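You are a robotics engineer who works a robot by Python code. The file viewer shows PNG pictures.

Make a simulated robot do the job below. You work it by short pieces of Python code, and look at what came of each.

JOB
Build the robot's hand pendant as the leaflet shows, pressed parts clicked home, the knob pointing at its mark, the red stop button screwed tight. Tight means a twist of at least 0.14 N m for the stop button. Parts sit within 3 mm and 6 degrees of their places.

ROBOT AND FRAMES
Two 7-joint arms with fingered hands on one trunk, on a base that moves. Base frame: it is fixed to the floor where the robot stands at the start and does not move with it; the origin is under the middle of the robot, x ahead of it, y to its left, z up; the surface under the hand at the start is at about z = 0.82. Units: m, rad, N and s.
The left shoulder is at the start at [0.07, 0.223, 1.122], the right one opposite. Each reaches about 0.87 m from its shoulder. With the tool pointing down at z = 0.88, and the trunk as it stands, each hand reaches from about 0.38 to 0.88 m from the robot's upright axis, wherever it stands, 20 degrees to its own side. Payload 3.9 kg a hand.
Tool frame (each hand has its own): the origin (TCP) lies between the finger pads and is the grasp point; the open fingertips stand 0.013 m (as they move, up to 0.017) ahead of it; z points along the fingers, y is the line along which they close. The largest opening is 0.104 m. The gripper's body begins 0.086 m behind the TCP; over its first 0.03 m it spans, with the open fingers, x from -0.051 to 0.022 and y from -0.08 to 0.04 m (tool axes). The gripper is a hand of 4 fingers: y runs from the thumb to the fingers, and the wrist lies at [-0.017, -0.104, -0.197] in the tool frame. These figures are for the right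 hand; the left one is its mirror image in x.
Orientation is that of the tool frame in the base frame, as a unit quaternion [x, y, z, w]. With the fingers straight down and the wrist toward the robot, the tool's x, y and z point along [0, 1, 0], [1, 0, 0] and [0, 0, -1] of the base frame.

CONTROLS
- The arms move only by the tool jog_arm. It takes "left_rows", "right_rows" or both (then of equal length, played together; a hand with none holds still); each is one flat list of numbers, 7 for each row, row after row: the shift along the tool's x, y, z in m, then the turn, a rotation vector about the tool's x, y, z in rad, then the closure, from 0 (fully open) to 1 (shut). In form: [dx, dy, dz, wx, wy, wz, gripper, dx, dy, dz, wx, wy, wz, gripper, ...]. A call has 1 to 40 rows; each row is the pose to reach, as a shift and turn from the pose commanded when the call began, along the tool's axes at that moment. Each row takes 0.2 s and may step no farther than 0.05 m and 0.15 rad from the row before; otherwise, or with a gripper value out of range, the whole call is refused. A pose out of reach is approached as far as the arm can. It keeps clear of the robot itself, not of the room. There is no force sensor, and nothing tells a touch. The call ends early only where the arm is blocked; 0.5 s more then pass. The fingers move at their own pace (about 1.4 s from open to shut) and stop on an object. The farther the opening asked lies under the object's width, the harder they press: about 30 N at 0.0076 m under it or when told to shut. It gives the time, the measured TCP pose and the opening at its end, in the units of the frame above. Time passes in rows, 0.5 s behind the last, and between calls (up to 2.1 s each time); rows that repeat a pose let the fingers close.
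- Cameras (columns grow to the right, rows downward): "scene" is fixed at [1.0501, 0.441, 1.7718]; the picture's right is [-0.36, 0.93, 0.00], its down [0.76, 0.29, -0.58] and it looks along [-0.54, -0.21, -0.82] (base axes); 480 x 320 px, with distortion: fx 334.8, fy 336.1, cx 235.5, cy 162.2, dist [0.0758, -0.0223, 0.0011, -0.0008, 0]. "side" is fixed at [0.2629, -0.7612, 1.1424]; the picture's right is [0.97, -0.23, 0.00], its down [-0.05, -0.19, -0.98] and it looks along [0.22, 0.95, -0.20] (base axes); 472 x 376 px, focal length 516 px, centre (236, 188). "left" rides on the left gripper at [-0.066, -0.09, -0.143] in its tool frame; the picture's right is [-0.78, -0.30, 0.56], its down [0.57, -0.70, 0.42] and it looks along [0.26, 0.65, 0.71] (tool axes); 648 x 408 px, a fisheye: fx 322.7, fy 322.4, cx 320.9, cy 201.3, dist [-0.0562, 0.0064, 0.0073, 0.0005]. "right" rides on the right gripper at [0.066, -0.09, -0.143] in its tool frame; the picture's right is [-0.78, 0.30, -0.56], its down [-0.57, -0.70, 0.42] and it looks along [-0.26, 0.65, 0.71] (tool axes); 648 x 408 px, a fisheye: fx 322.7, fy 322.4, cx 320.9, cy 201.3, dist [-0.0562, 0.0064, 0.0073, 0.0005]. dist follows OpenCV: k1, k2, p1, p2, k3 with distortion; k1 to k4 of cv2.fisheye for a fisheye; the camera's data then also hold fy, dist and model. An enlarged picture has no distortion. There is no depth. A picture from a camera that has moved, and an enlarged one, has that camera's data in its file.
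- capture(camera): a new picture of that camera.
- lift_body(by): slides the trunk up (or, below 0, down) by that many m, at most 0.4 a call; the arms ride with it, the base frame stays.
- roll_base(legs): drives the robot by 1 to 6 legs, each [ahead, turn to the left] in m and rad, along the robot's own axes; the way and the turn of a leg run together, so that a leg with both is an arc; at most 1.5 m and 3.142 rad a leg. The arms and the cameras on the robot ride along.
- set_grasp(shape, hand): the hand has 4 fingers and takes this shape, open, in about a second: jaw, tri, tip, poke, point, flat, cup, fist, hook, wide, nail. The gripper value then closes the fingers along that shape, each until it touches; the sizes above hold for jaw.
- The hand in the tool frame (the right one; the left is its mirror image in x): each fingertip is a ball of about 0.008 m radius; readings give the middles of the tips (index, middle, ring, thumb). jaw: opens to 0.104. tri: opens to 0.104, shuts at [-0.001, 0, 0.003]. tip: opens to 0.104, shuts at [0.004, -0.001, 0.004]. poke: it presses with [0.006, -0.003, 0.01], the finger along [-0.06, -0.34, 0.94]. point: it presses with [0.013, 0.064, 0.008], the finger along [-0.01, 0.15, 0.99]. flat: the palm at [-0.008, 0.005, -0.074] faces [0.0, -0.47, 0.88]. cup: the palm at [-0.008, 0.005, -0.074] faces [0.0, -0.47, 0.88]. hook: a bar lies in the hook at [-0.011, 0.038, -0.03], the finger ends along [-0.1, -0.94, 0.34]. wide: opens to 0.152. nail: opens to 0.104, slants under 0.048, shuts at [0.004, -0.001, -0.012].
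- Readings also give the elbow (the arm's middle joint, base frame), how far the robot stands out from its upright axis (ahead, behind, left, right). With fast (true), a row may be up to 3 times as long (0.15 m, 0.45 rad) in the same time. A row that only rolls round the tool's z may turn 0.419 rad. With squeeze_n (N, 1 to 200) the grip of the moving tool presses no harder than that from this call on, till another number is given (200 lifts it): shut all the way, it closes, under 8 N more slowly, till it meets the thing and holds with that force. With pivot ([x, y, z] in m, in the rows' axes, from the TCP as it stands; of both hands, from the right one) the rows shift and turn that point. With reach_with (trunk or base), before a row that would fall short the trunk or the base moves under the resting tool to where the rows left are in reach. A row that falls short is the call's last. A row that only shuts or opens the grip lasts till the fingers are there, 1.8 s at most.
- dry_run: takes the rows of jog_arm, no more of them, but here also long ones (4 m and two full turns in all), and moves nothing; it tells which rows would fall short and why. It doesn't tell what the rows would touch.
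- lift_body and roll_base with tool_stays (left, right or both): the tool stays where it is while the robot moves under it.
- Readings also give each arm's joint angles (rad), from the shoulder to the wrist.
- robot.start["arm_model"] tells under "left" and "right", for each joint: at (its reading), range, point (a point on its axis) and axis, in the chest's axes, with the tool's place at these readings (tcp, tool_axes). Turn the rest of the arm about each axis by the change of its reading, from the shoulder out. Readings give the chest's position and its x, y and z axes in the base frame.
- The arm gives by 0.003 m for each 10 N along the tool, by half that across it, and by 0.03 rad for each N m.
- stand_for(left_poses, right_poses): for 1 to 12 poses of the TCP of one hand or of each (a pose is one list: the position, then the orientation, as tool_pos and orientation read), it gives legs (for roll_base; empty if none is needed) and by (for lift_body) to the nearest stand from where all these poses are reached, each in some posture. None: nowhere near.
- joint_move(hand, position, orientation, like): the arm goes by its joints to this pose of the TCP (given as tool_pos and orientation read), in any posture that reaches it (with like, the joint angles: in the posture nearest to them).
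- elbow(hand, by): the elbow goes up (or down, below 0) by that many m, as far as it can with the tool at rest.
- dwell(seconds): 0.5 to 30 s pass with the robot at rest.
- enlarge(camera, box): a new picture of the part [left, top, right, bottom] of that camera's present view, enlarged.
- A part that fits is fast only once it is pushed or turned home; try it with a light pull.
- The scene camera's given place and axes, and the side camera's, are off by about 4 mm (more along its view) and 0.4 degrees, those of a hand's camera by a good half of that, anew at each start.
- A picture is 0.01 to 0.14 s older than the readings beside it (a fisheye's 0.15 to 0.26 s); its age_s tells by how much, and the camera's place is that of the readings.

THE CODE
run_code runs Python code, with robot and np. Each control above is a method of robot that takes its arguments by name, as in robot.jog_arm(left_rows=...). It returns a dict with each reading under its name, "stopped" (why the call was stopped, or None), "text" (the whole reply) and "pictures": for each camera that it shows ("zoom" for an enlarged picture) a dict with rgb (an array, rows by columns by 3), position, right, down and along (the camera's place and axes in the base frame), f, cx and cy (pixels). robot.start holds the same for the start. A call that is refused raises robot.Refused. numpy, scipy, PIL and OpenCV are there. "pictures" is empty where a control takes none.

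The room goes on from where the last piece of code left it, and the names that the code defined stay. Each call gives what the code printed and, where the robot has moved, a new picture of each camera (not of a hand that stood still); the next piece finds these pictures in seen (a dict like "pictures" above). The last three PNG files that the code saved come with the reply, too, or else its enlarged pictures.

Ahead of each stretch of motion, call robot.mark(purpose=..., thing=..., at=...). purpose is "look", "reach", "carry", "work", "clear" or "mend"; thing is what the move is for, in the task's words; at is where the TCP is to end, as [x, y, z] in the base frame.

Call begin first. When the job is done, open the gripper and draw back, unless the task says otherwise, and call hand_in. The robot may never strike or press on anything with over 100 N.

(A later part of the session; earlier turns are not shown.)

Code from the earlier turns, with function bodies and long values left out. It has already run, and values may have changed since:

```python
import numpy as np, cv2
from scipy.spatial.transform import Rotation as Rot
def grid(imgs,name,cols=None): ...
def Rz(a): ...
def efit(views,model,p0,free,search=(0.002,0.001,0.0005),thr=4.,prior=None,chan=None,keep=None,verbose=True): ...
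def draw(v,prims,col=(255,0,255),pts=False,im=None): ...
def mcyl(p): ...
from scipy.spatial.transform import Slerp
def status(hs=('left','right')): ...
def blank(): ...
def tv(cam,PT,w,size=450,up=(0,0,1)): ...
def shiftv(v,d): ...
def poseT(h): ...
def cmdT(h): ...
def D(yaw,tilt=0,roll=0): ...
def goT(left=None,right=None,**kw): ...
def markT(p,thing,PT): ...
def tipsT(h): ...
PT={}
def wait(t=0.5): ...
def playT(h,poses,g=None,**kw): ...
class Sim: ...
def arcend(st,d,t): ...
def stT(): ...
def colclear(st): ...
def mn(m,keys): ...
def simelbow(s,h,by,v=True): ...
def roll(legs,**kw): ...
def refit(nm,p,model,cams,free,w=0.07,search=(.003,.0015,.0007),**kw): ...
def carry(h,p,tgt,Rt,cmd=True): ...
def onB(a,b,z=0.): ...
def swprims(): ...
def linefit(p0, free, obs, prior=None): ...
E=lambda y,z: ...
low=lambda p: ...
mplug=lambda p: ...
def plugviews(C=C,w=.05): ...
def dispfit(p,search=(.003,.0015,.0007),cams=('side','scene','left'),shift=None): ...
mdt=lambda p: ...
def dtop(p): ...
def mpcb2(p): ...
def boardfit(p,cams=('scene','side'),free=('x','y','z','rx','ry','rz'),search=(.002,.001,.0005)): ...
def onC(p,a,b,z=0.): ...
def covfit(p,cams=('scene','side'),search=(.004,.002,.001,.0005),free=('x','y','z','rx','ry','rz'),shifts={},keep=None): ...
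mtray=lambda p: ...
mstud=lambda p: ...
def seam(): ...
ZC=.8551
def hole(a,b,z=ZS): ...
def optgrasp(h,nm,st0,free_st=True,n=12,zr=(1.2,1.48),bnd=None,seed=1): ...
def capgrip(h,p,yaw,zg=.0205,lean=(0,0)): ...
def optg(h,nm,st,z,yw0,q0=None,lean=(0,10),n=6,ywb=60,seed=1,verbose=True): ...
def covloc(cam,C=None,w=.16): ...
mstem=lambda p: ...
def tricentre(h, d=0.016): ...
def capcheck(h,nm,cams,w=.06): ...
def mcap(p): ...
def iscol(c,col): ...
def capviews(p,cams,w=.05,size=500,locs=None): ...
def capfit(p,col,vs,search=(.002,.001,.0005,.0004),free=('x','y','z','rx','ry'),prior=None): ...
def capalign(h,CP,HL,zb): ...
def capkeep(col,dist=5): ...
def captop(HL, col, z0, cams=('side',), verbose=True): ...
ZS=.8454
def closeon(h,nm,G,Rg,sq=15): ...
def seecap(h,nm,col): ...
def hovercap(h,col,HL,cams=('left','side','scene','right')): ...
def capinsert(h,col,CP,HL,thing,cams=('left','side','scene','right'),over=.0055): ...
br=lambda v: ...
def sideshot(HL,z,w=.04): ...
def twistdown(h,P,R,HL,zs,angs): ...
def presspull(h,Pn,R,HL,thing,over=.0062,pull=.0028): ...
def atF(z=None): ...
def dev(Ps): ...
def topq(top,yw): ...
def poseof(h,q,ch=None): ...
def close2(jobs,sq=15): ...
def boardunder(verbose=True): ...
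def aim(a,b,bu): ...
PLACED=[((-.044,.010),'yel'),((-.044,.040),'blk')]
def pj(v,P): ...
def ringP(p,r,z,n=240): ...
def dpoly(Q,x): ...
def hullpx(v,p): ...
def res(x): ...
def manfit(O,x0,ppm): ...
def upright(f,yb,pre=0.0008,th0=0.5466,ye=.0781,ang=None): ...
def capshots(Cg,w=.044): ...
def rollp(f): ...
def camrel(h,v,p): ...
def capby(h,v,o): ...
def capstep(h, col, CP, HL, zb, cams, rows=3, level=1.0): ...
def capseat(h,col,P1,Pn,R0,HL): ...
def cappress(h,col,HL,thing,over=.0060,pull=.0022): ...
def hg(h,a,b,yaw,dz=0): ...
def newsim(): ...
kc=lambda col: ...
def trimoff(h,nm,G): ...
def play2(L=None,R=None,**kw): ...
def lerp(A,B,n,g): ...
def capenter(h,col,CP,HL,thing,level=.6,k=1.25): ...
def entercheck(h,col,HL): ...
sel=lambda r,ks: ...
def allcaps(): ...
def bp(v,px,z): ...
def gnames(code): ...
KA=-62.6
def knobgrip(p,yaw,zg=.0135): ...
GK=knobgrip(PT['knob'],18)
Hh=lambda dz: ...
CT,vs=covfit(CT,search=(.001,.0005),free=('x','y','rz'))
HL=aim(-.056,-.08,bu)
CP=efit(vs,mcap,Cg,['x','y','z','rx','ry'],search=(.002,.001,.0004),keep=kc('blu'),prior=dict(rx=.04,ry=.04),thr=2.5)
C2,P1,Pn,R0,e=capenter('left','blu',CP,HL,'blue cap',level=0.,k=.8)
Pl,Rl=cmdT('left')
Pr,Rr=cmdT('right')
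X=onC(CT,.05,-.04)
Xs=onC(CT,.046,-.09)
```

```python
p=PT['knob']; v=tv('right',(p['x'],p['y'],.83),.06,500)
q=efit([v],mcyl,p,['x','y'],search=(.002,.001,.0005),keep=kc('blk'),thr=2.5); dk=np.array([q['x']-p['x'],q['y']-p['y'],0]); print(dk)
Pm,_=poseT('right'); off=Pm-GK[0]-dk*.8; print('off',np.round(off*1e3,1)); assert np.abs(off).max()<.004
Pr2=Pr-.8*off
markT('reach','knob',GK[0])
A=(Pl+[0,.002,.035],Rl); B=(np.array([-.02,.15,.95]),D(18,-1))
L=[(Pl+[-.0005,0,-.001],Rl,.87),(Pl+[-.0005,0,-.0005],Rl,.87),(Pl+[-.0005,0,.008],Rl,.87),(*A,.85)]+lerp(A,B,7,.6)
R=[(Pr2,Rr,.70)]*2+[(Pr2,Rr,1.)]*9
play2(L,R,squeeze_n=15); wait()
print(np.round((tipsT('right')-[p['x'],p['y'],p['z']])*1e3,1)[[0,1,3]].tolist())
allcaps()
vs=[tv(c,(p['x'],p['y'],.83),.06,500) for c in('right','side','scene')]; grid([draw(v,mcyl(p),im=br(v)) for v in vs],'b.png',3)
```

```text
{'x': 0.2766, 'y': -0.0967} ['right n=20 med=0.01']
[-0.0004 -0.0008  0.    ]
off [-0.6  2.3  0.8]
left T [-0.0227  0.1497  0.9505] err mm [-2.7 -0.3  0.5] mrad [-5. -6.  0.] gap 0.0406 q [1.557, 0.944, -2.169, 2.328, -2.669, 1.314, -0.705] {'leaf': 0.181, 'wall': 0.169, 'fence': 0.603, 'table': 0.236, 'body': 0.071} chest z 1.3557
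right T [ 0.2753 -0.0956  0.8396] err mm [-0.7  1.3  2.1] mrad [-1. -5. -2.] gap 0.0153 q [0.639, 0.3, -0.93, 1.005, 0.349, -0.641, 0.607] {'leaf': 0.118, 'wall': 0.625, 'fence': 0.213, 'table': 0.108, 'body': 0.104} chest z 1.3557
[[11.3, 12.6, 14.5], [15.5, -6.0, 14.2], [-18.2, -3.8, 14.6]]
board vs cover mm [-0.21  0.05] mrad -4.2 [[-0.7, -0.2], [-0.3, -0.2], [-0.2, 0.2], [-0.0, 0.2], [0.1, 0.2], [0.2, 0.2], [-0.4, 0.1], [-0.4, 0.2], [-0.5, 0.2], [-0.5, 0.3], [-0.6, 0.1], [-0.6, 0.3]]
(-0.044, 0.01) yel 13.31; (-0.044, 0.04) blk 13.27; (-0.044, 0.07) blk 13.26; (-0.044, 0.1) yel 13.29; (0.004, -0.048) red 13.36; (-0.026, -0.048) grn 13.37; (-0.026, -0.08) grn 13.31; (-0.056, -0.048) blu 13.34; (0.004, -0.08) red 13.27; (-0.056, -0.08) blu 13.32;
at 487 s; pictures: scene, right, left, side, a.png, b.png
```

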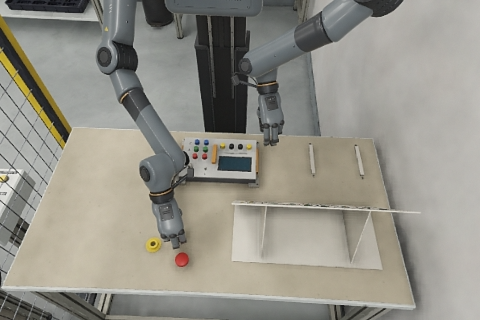

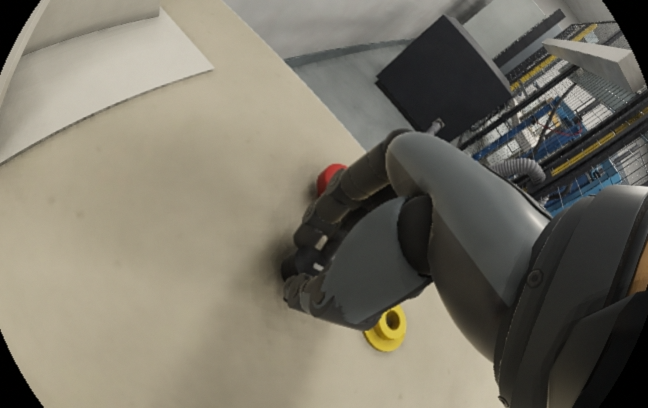

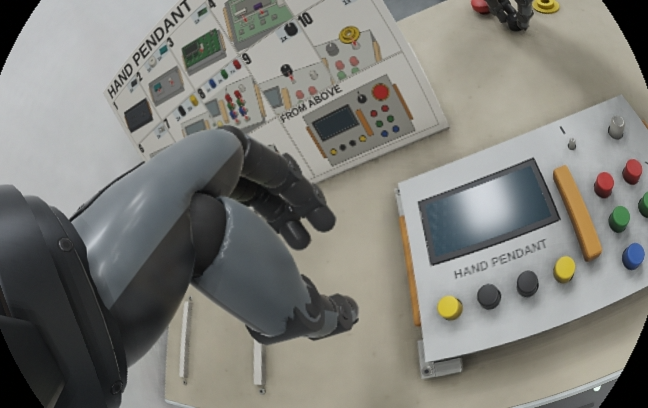

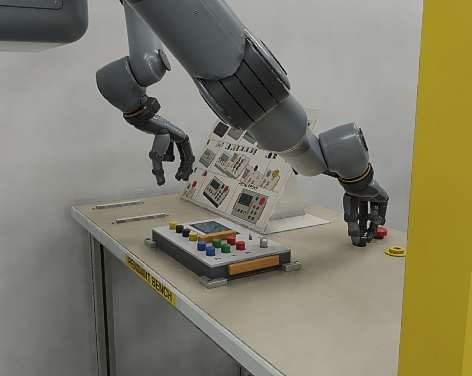

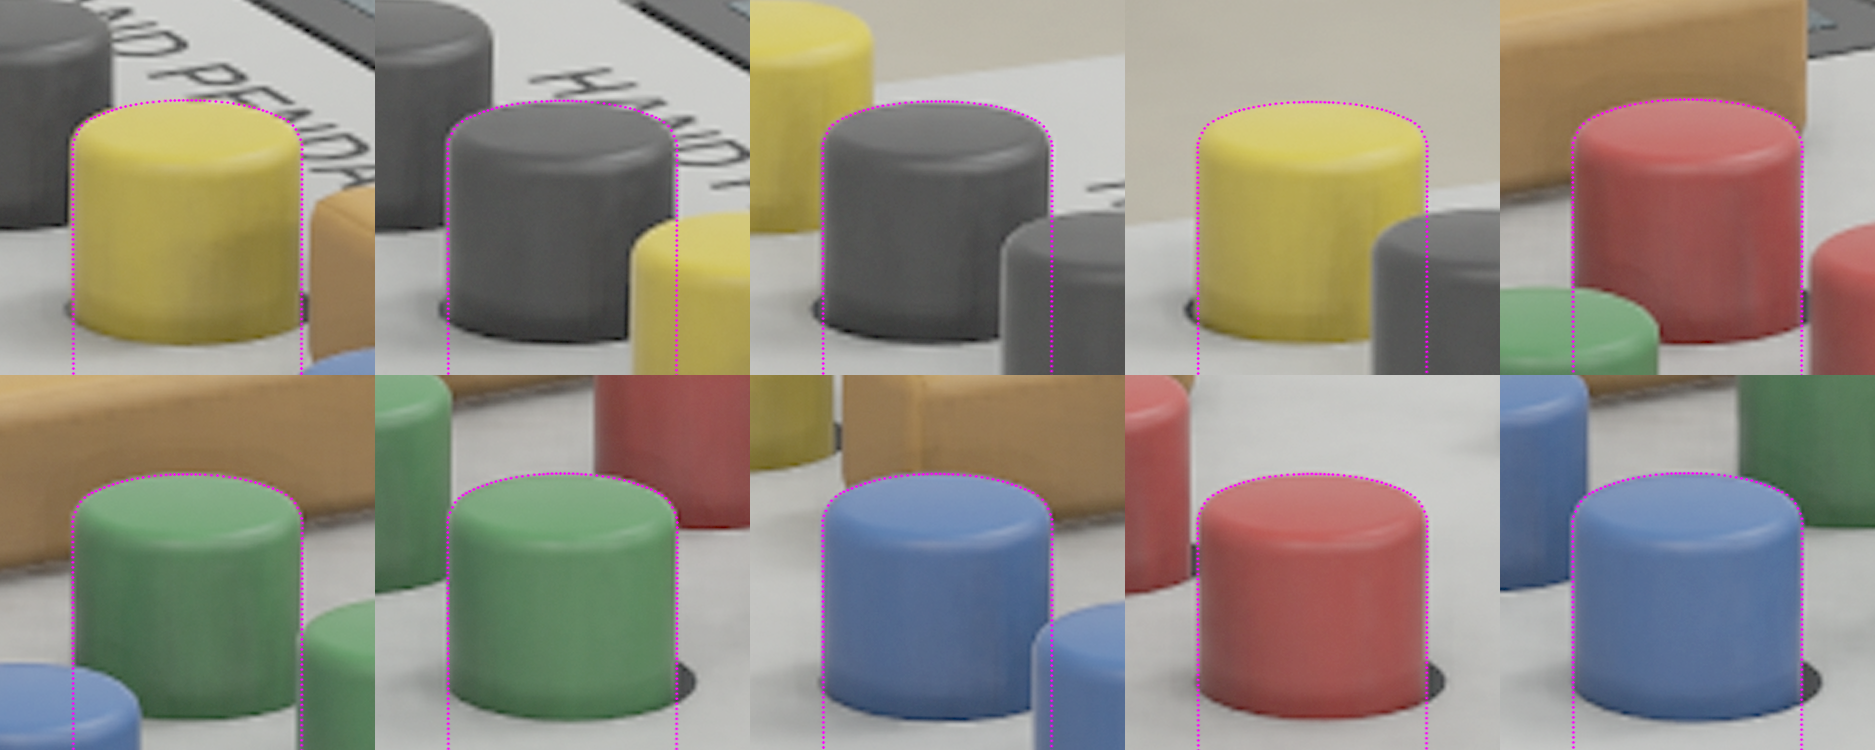

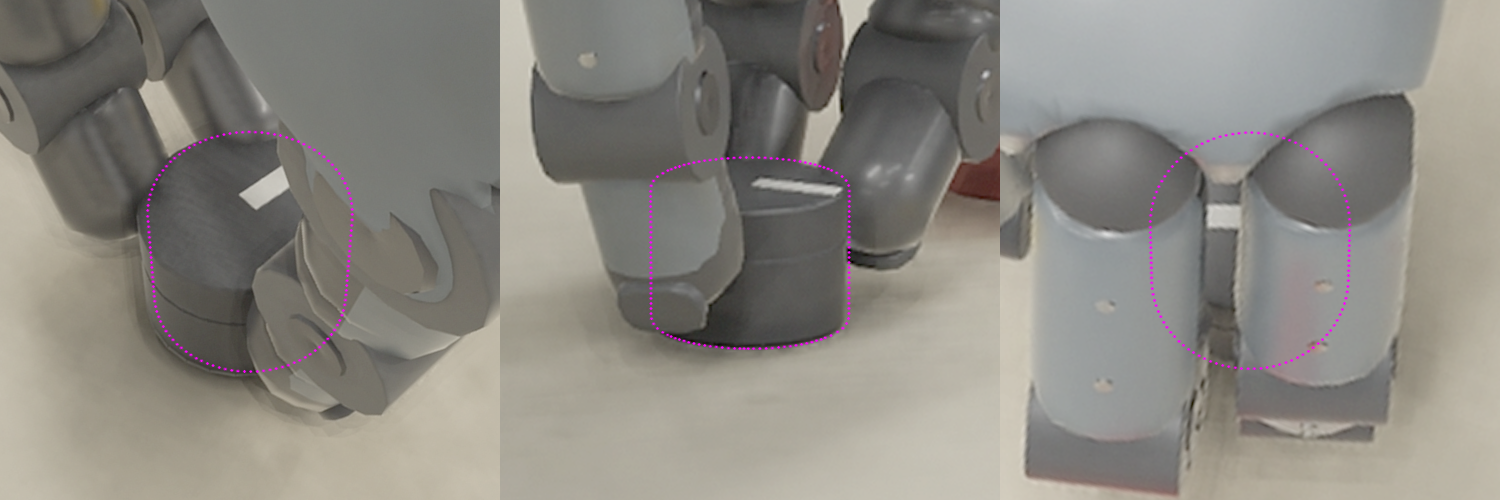

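```python
import cv2
def whiteline(v,z,C,rmax=.0125,thr=150,dark=False):
    im=v['rgb'].astype(float).mean(2); m=(im<thr) if dark else (im>thr); ys,xs=np.nonzero(m)
    P=np.array([bp(v,(x,y),z) for x,y in zip(xs[::1],ys[::1])]) if len(xs)<60000 else None
    return P
def topdown(v,C,z,w=.04,n=500):
    # rectified view of the plane at height z: up = +a, left = +b
    g=np.linspace(w/2,-w/2,n); A_,B_=np.meshgrid(g,g,indexing='ij'); P=np.c_[C[0]+A_.ravel(),C[1]+B_.ravel(),np.full(n*n,z)]
    uv=pj(v,P).astype(np.float32); return cv2.remap(np.ascontiguousarray(v['rgb']),uv[:,0].reshape(n,n),uv[:,1].reshape(n,n),cv2.INTER_LINEAR)
def lineang(im,w,thr,dark=False,rad=None,C=None):
    n=im.shape[0]; g=im.astype(float).mean(2); m=((g<thr) if dark else (g>thr)).astype(np.uint8)
    if rad: yy,xx=np.mgrid[:n,:n]; c=C if C is not None else (n/2,n/2); m&=(np.hypot(xx-c[0],yy-c[1])<rad/w*n).astype(np.uint8)
    k,lab,st,ce=cv2.connectedComponentsWithStats(m); i=1+np.argmax(st[1:,4]); ys,xs=np.nonzero(lab==i)
    Q=np.c_[(n/2-.5-ys),(n/2-.5-xs)]*w/(n-1); c=Q.mean(0); u=np.linalg.svd(Q-c,full_matrices=False)[2][0]; u*=np.sign(u@c) or 1; t=(Q-c)@u
    return np.degrees(np.arctan2(u[1],u[0])),np.round(c*1e3,2),round((t.max()-t.min())*1e3,1)
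X=onC(CT,.05,-.04); ims=[]
for c in('scene','left','side'):
    v=tv(c,X+[.008,0,.002],.06,700)
    if c=='left': v=shiftv(v,covloc('left',onC(CT,.02,0)))
    im=topdown(v,X+[.01,0,0],ZC,.05); ims.append(im)
    try: print(c,lineang(im,.05,90,True,.006,(250,250-(.019-.01)/.05*500)))
    except Exception as ex: print(ex)
for c in('scene','left','side'):
    v=tv(c,X+[0,0,.005],.022,500); ims.append(br(v))
grid(ims,'a.png',3)
ims=[]
for v in vs[:2]:
    im=topdown(v,(p['x'],p['y']),.8382,.04); ims.append(im); print(lineang(im,.04,150,False,.0115))
grid(ims,'b.png',2)
```

```text
scene (np.float64(-0.06473973632472321), array([ 8.18, -0.31]), np.float64(8.9))
{'x': -0.0005, 'y': -0.0011, 'z': 0.0014} ['left n=890 med=0.09']
shift [ 0.5   1.05 -1.36] tool [0.85 0.77 1.38]
left (np.float64(-0.19697100900754355), array([ 8.99, -0.15]), np.float64(8.7))
side (np.float64(-0.1073433079858116), array([9.3 , 0.97]), np.float64(9.1))
(np.float64(-56.0313002810023), array([ 2.53, -3.45]), np.float64(5.0))
(np.float64(-63.450033224024914), array([ 4.96, -8.01]), np.float64(3.2))
at 487 s; pictures: a.png, b.png
```

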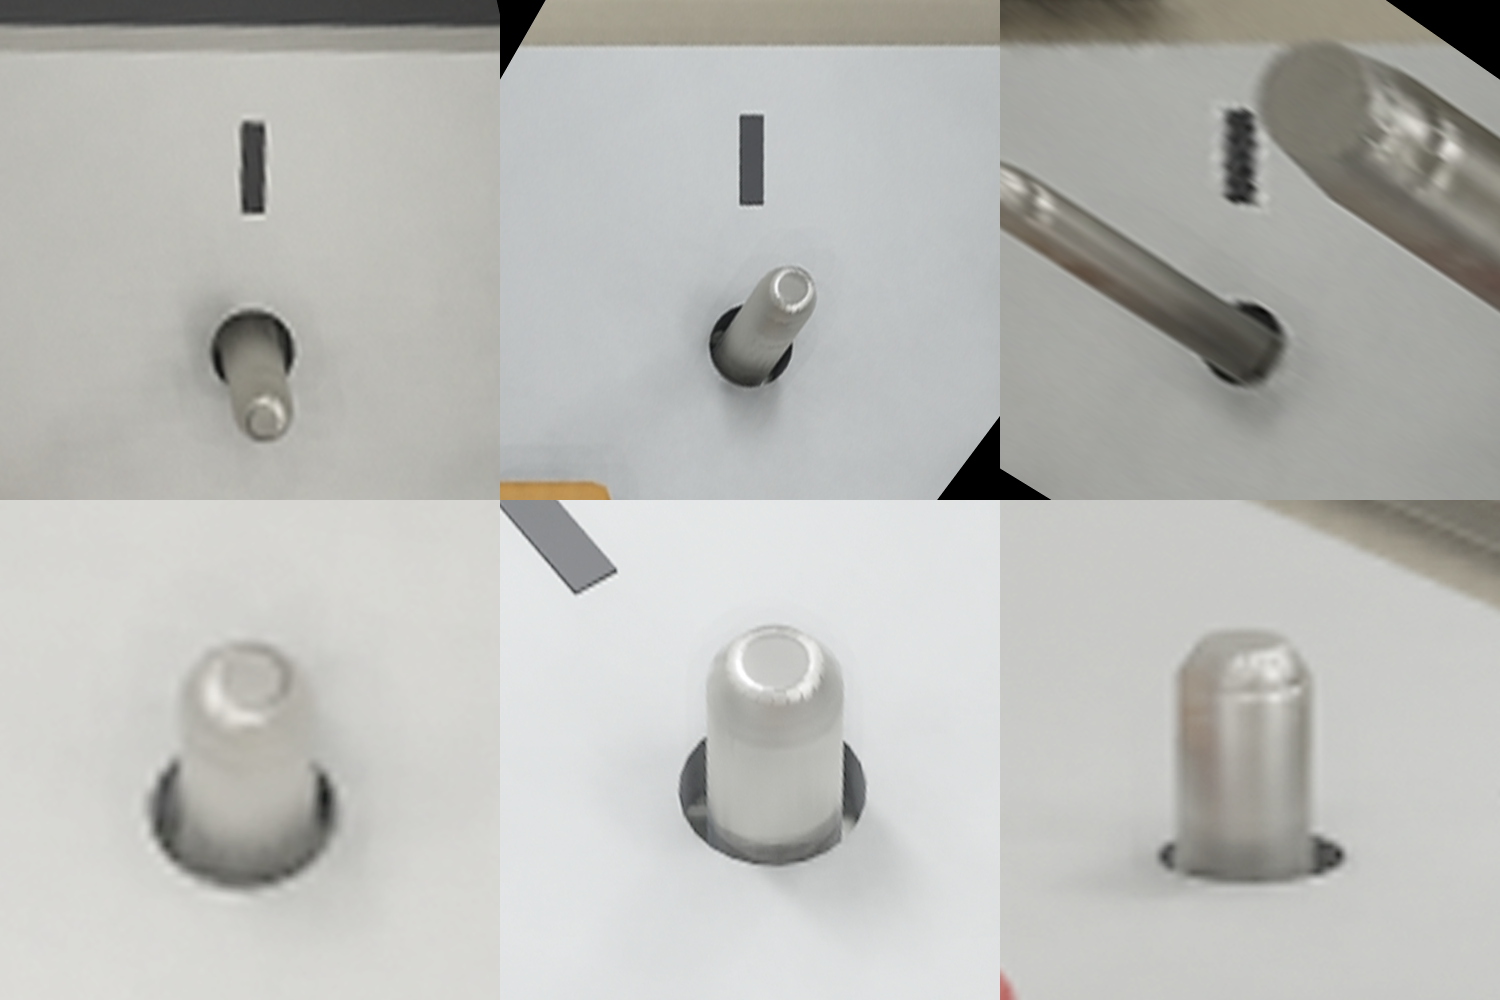

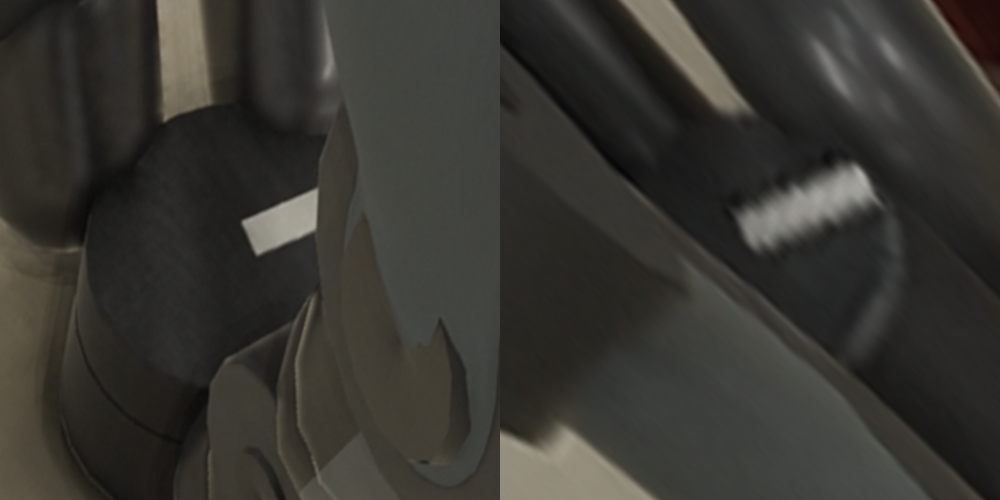

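```python
def knobang(v,C,z,save=None):
    w=.04;n=500; im=topdown(v,C,z,w,n); g=im.astype(np.float32).mean(2); yy,xx=np.mgrid[:n,:n]; ins=np.hypot(xx-250,yy-250)<.0125/w*n
    lo=np.percentile(g[np.hypot(xx-250,yy-250)<.008/w*n],30); hi=np.percentile(g[np.hypot(xx-250,yy-250)<.008/w*n],98.5)
    m=((g>(lo+hi)/2)&ins).astype(np.uint8); k,lab,st,ce=cv2.connectedComponentsWithStats(m)
    i=min([j for j in range(1,k) if st[j,4]>300],key=lambda j:np.hypot(*(np.argwhere(lab==j)-250).T).min()); ys,xs=np.nonzero(lab==i)
    (cx,cy),(l1,l2),an=cv2.minAreaRect(np.c_[xs,ys].astype(np.float32)); an=np.radians(an+(90 if l2>l1 else 0)); u=np.array([-np.sin(an),-np.cos(an)]); c=np.array([250-cy,250-cx]); u*=np.sign(u@c)
    im2=cv2.polylines(im.copy(),[cv2.boxPoints(cv2.minAreaRect(np.c_[xs,ys].astype(np.float32))).astype(np.int32)],True,(255,0,255),1)
    return np.degrees(np.arctan2(u[1],u[0])),np.round(np.array([l1,l2])*w/n*1e3,1),im2
ka,l,im=knobang(vs[0],(p['x'],p['y']),.8382); print(ka,l)
assert -72<ka<-62
bu=boardunder(); X=onC(CT,.05,-.04); SH=np.array([X[0]+bu[0]+.04*bu[2],X[1]+bu[1]+.05*bu[2],.8645]); print(SH)
Pr,Rr=cmdT('right'); Pm,Rm_=poseT('right'); KP=dict(x=p['x']+.0002,y=p['y']+.0002,z=.8212,rx=0,ry=0,rz=0)
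Pb=(Pr+Pm)/2; dR=Rz(np.radians(-ka)+CT['rz'])
Ph=np.array([SH[0],SH[1],SH[2]+.004])+dR@(Pb-np.array([KP['x'],KP['y'],KP['z']])); Rh=dR@Rr; print(Ph)
markT('carry','knob',Ph)
S_=Slerp([0,1],Rot.from_matrix([Rr,Rh]))
goT(right=[(Pr+[0,0,.012],Rr,1.,.008),(Pr+[-.01,.002,.05],S_(.05).as_matrix(),1.,.018),(Pr+[-.08,.02,.085],S_(.4).as_matrix(),1.,.03),(Ph+[.015,-.004,.03],Rh,1.,.03),(Ph+[0,0,.012],Rh,1.,.012),(Ph,Rh,1.,.006)],squeeze_n=15); wait()
KP=dict(PT['knob'],x=SH[0],y=SH[1],z=SH[2]+.004,rx=0,ry=0)
def knobviews(KP,w=.056,size=600):
    C=np.array([KP['x'],KP['y'],KP['z']+.004]); vs=[]
    for c in('right','side','scene','left'):
        v=tv(c,C,w,size)
        if c in('left','right'): v=shiftv(v,covloc(c,onC(CT,.02,-.04 if c=='right' else 0)))
        vs.append(v)
    return vs
vs=knobviews(KP); SHm=dict(x=SH[0],y=SH[1],z=.8411,r=.003,h=.0235,z0=.015,b=.0012)
grid([draw(v,mstud(SHm),(0,255,255),im=draw(v,mcyl(KP),im=br(v))) for v in vs],'a.png',2)
```

```text
-66.25050354003906 [3.1 6.6]
board vs cover mm [-0.21  0.05] mrad -4.3 [[-0.7, -0.2], [-0.3, -0.2], [-0.2, 0.2], [-0.0, 0.2], [0.1, 0.2], [0.2, 0.2], [-0.4, 0.1], [-0.4, 0.2], [-0.5, 0.2], [-0.5, 0.3], [-0.6, 0.1], [-0.6, 0.3]]
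[ 0.0496 -0.0391  0.8645]
[ 0.0495 -0.0408  0.8859]
right T [ 0.0495 -0.0393  0.886 ] err mm [0.  1.4 0.1] mrad [-1. -6.  1.] gap 0.016 q [0.607, 0.791, -1.21, 1.871, 1.121, -0.73, -0.449] {'leaf': 0.107, 'wall': 0.568, 'fence': 0.087, 'table': 0.173, 'body': 0.184} chest z 1.3557
{'x': -0.0011, 'y': -0.0006, 'z': -0.0005} ['right n=733 med=0.11']
shift [1.15 0.59 0.46] tool [-1.09  0.71 -0.44]
{'x': -0.0005, 'y': -0.0011, 'z': 0.0012} ['left n=792 med=0.11']
shift [ 0.51  1.1  -1.22] tool [0.89 0.8  1.24]
at 492 s; pictures: scene, right, side, a.png
```

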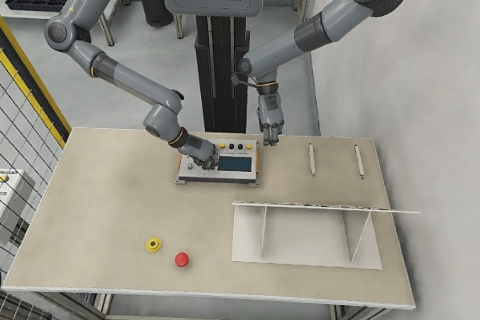

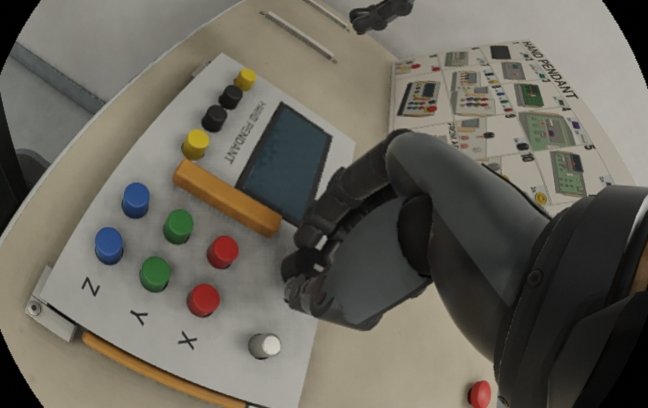

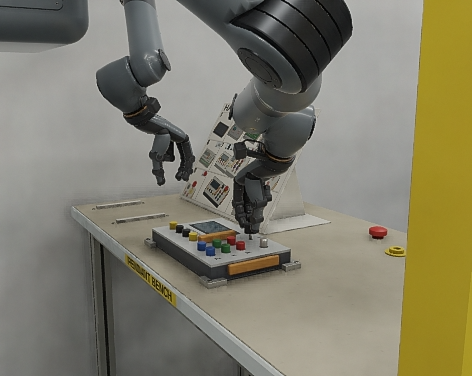

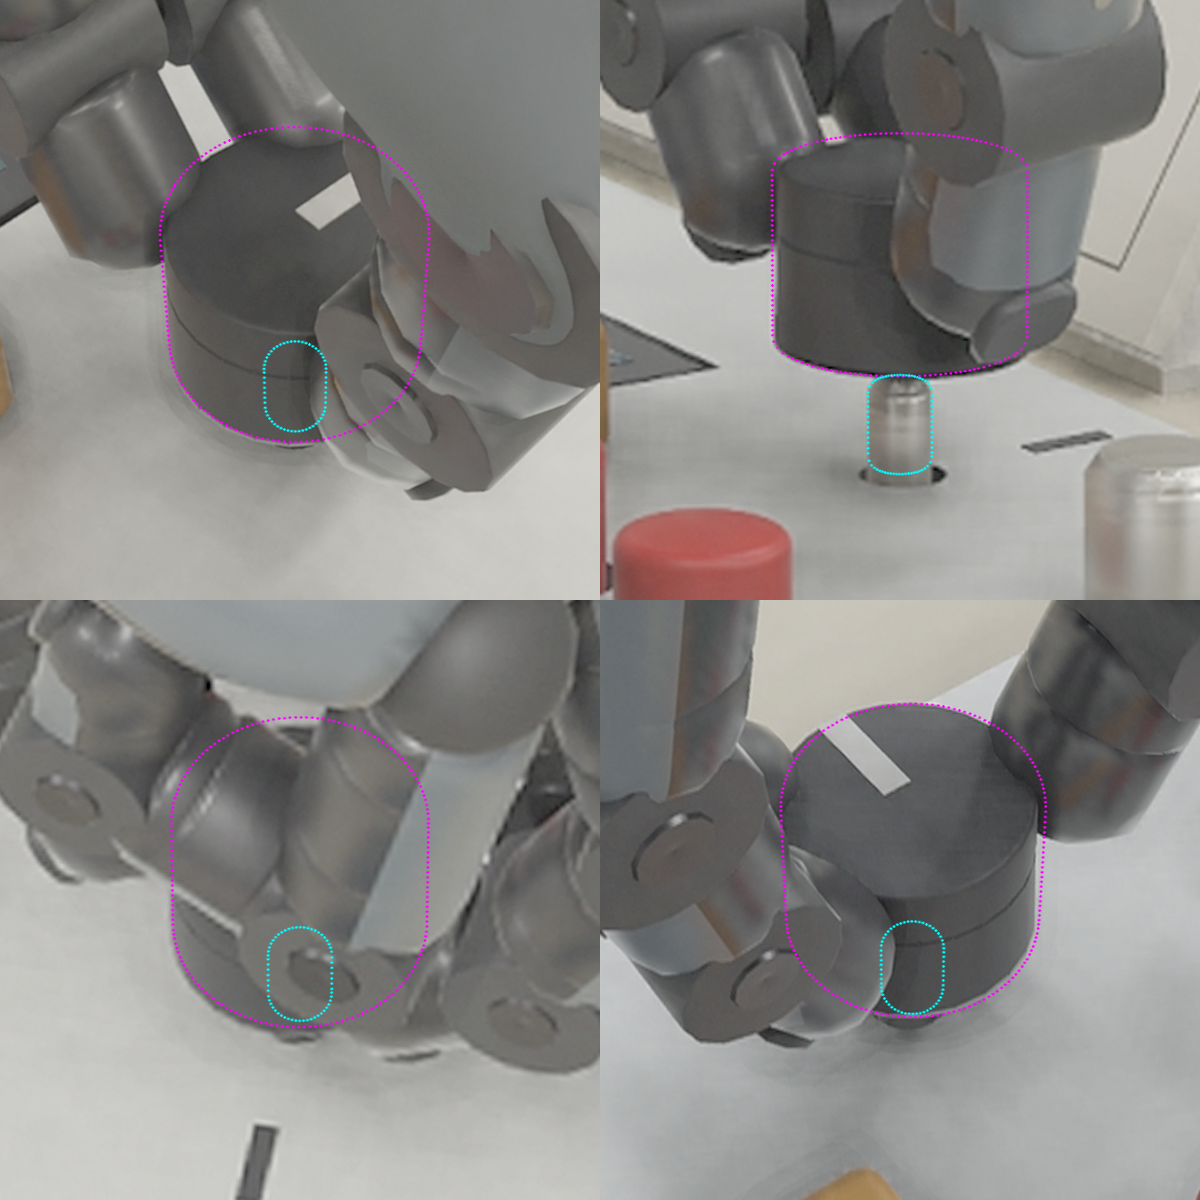

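```python
def knobfit(KP,vs,search=(.0012,.0006,.0003),free=('x','y','z','rx','ry')):
    q=efit(vs,mcyl,KP,list(free),search=search,keep=kc('blk'),thr=2.5,prior=dict(rx=.04,ry=.04))
    ka,l,im=knobang(vs[3],(q['x'],q['y']),q['z']+.017); ka2,l2,im2=knobang(vs[0],(q['x'],q['y']),q['z']+.017)
    print('to shaft mm',np.round([(q['x']-SH[0])*1e3,(q['y']-SH[1])*1e3],2),'bottom over cover %.2f'%((q['z']-ZC)*1e3),'line %.1f %.1f'%(ka,ka2),l,l2)
    grid([draw(v,mcyl(q),im=br(v),pts=True) for v in vs]+[im,im2],'a.png',3); return q,ka
KP,ka=knobfit(KP,vs)
```

```text
{'x': 0.0501, 'y': -0.039, 'z': 0.868, 'rx': 0.0006, 'ry': 0.0136} ['right n=27 med=0.31', 'side n=80 med=0.10', 'scene n=71 med=0.09', 'left n=88 med=0.06']
to shaft mm [0.57 0.11] bottom over cover 12.91 line -81.8 0.0 [10.8 16.2] [6.4 3. ]
at 492 s; pictures: a.png
```

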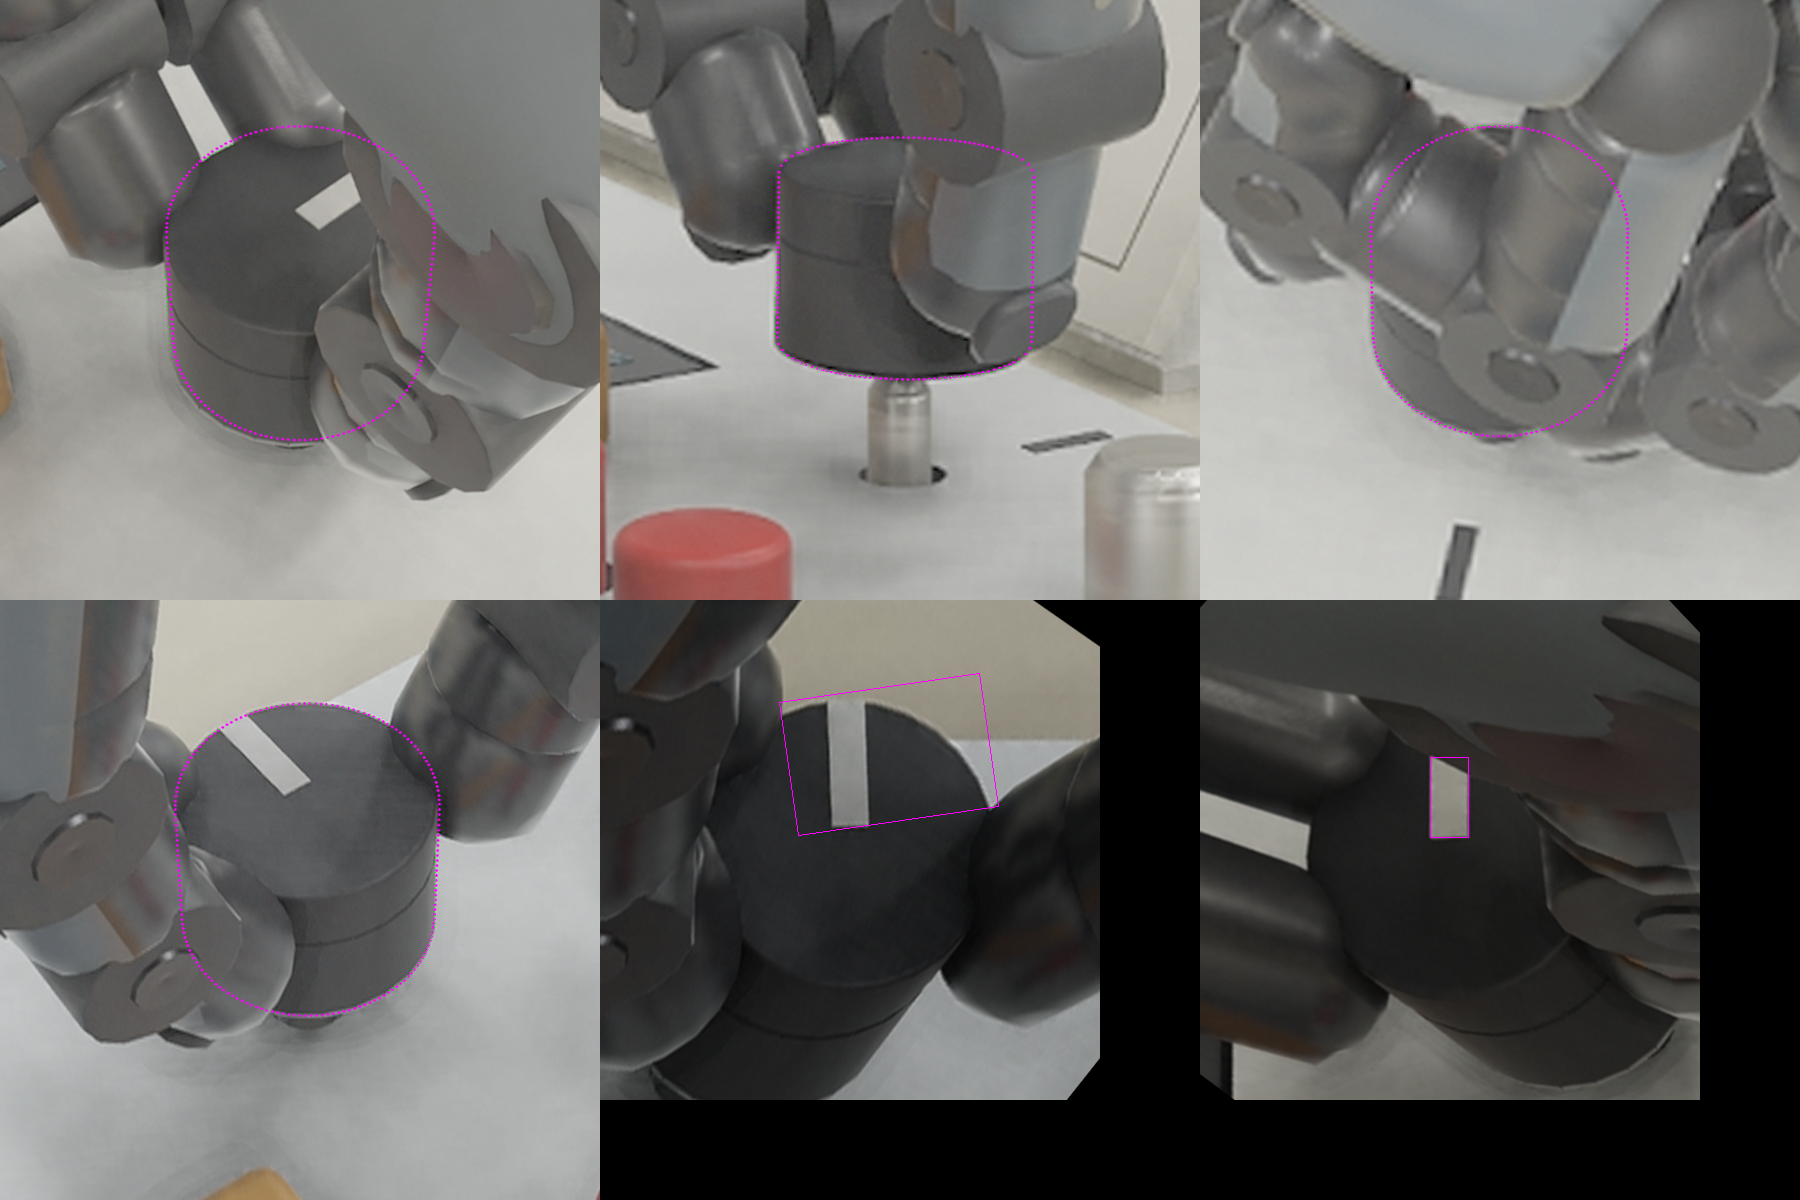

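```python
def knobang(v,C,z,save=None):
    w=.04;n=500; im=topdown(v,C,z,w,n); g=im.astype(np.float32).mean(2); yy,xx=np.mgrid[:n,:n]; rr=np.hypot(xx-250,yy-250)*w/n
    lo=np.percentile(g[rr<.008],30); hi=np.percentile(g[rr<.008],98.5)
    m=((g>(lo+hi)/2)&(rr<.0106)).astype(np.uint8); k,lab,st,ce=cv2.connectedComponentsWithStats(m)
    i=min([j for j in range(1,k) if st[j,4]>300],key=lambda j:np.hypot(*(np.argwhere(lab==j)-250).T).min()); ys,xs=np.nonzero(lab==i)
    rect_=cv2.minAreaRect(np.c_[xs,ys].astype(np.float32)); (cx,cy),(l1,l2),an=rect_; an=np.radians(an+(90 if l2>l1 else 0)); u=np.array([-np.sin(an),-np.cos(an)]); c=np.array([250-cy,250-cx]); u*=np.sign(u@c)
    return np.degrees(np.arctan2(u[1],u[0])),np.round(np.array([l1,l2])*w/n*1e3,1),cv2.polylines(im.copy(),[cv2.boxPoints(rect_).astype(np.int32)],True,(255,0,255),1)
P0,R0=cmdT('right'); P1=P0+[SH[0]-KP['x'],SH[1]-KP['y'],0]; R1=Rz(np.radians(-1.))@R0; zK=KP['z']
markT('work','knob',P1+[0,0,ZC+.001-zK])
playT('right',[(P1+[0,0,-z],R1) for z in(.0015,.0033,.005,.0068)],g=[1.]*4,quiet=True); wait(); status(('right',))
KP=dict(KP,x=SH[0],y=SH[1],z=zK-.0062); vs=knobviews(KP); KP,ka=knobfit(KP,vs,search=(.002,.001,.0004))
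```

```text
right T [ 0.0486 -0.0408  0.881 ] err mm [-0.3  0.1  1.9] mrad [-1. -8.  2.] gap 0.016 q [0.597, 0.782, -1.211, 1.857, 1.101, -0.717, -0.436] {'leaf': 0.104, 'wall': 0.568, 'fence': 0.088, 'table': 0.168, 'body': 0.183} chest z 1.3557
{'x': -0.0, 'y': 0.0007, 'z': 0.0006} ['right n=707 med=0.09']
shift [ 0.02 -0.75 -0.58] tool [-0.1  -0.75  0.57]
{'x': -0.0005, 'y': -0.0011, 'z': 0.0013} ['left n=784 med=0.10']
shift [ 0.46  1.11 -1.25] tool [0.91 0.75 1.27]
{'x': 0.0503, 'y': -0.0392, 'z': 0.8616, 'rx': 0.006, 'ry': 0.0064} ['right n=10 med=0.04', 'side n=54 med=0.12', 'scene n=78 med=0.06', 'left n=77 med=0.06']
to shaft mm [ 0.68 -0.09] bottom over cover 6.55 line 1.4 -2.1 [8.6 3. ] [3.1 6.5]
at 493 s; pictures: scene, right, side, a.png
```

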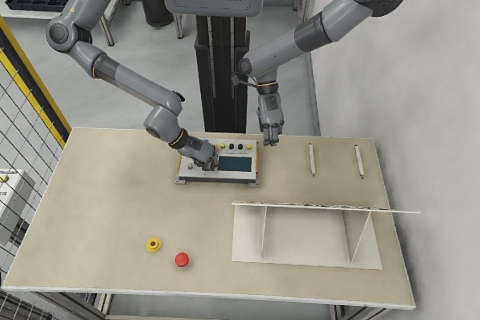

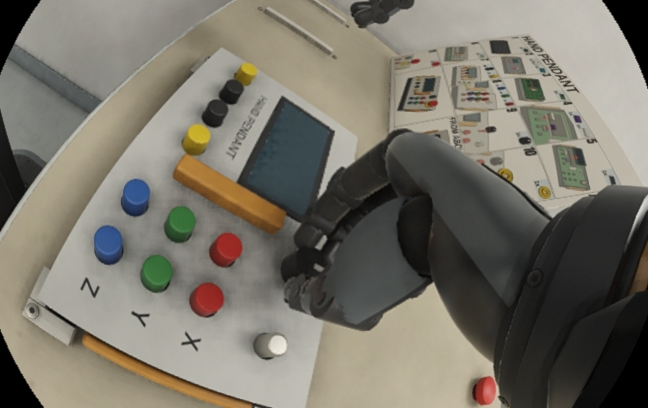

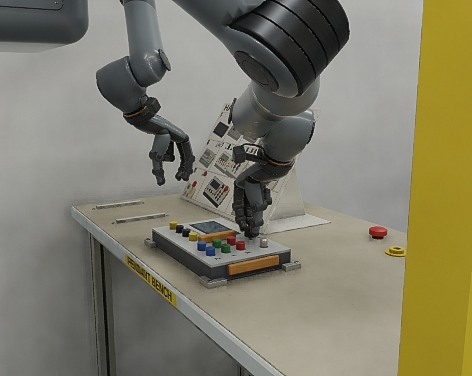

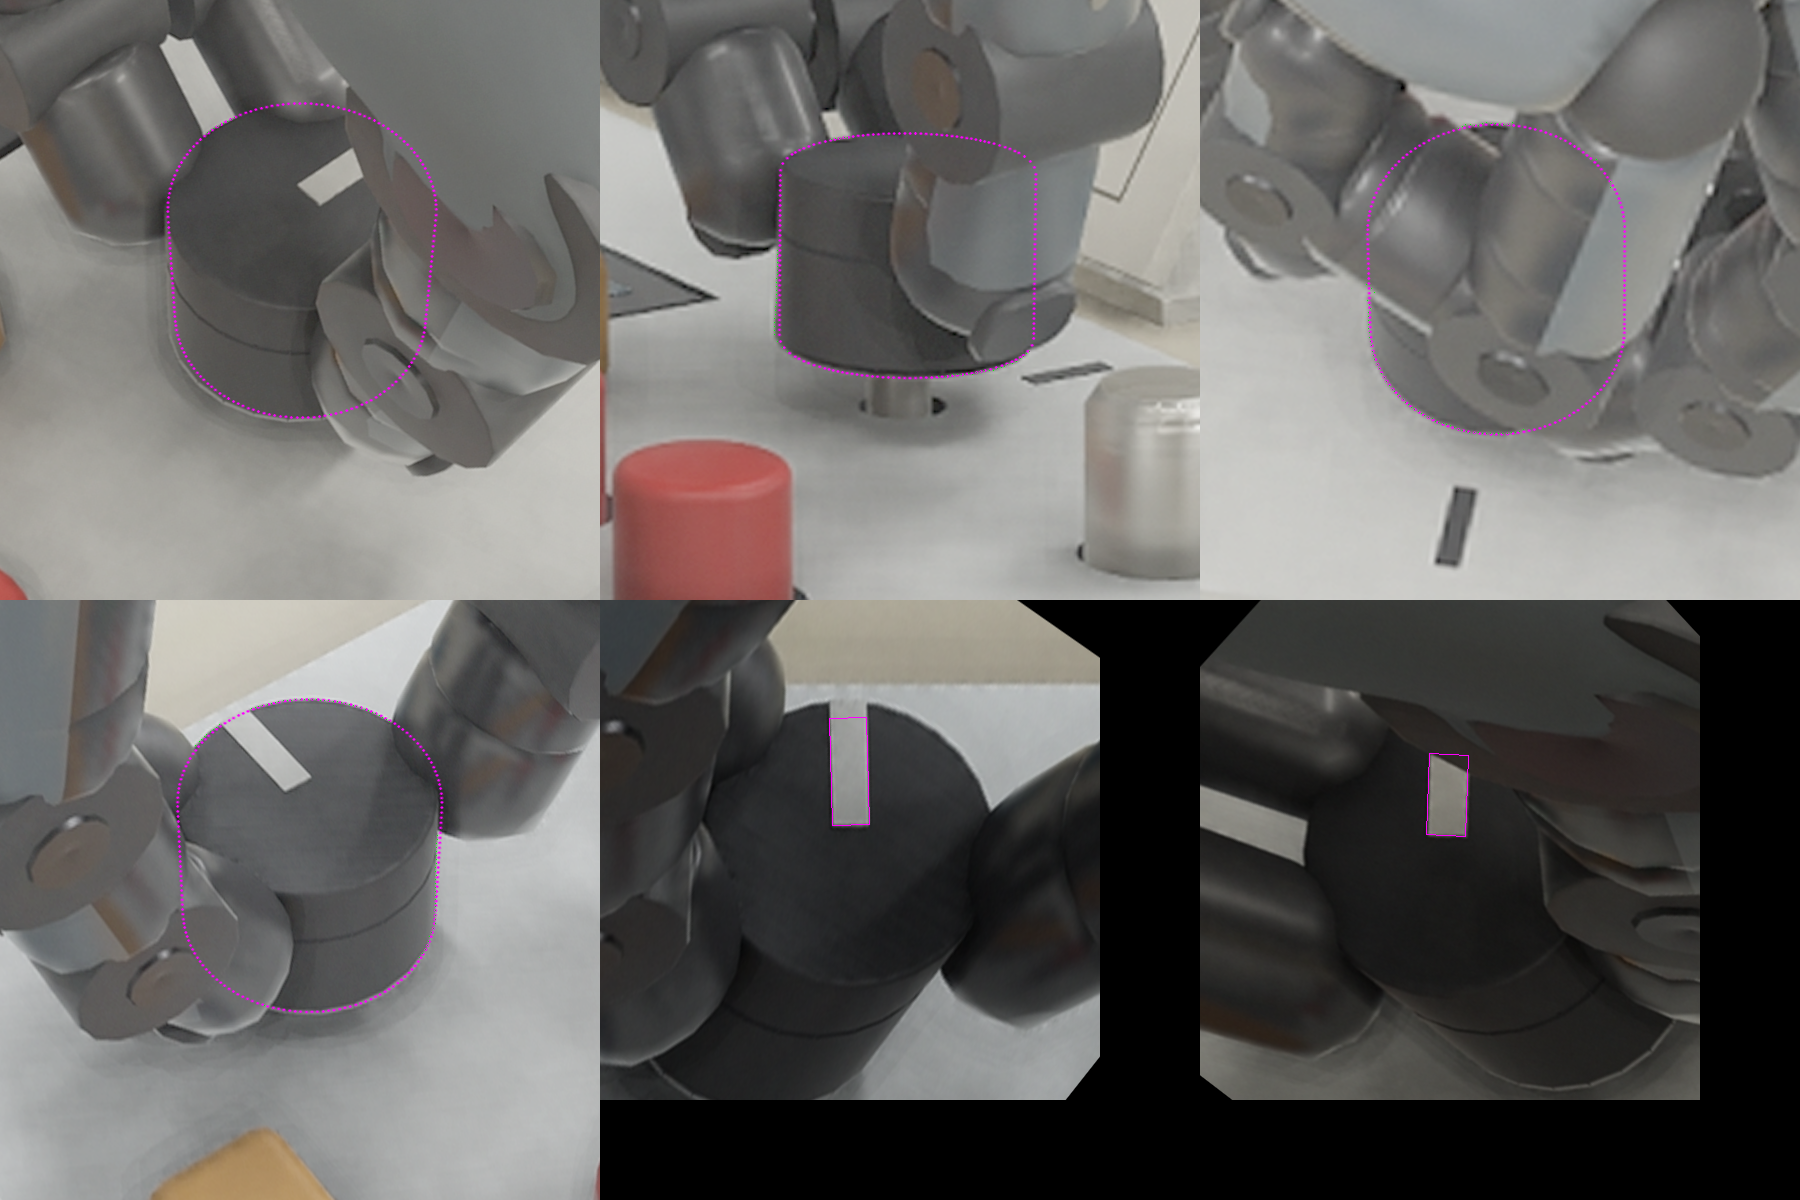

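```python
P0,R0=cmdT('right'); P1=P0+[-.0006,0,0]; zK=KP['z']
playT('right',[(P1+[0,0,-z],R0) for z in(.0018,.0036,.0052,.0066)],g=[1.]*4,quiet=True); wait(); status(('right',))
KP=dict(KP,x=SH[0],y=SH[1],z=ZC+.0018); vs=knobviews(KP); KP,ka=knobfit(KP,vs,search=(.002,.001,.0004)); print('tips',np.round((tipsT('right')[[0,1,3],2]-ZC)*1e3,1))
```

```text
right T [ 0.0477 -0.0407  0.874 ] err mm [-0.6  0.2  1.5] mrad [ 1. -6.  0.] gap 0.0158 q [0.592, 0.775, -1.216, 1.841, 1.101, -0.709, -0.447] {'leaf': 0.102, 'wall': 0.569, 'fence': 0.09, 'table': 0.162, 'body': 0.183} chest z 1.3557
{'x': -0.0007, 'y': -0.0008, 'z': -0.0008} ['right n=696 med=0.08']
shift [0.65 0.81 0.81] tool [-0.56  0.89 -0.79]
{'x': -0.0006, 'y': -0.0011, 'z': 0.0014} ['left n=801 med=0.10']
shift [ 0.55  1.13 -1.43] tool [0.9  0.84 1.45]
{'x': 0.0499, 'y': -0.039, 'z': 0.8557, 'rx': -0.0067, 'ry': 0.0022} ['right n=8 med=0.04', 'side n=8 med=0.21', 'scene n=81 med=0.12', 'left n=56 med=0.03']
to shaft mm [0.29 0.02] bottom over cover 0.60 line 0.0 0.0 [9.1 3. ] [3.  6.6]
tips [15.  14.7 15.9]
at 495 s; pictures: scene, right, side, a.png
```

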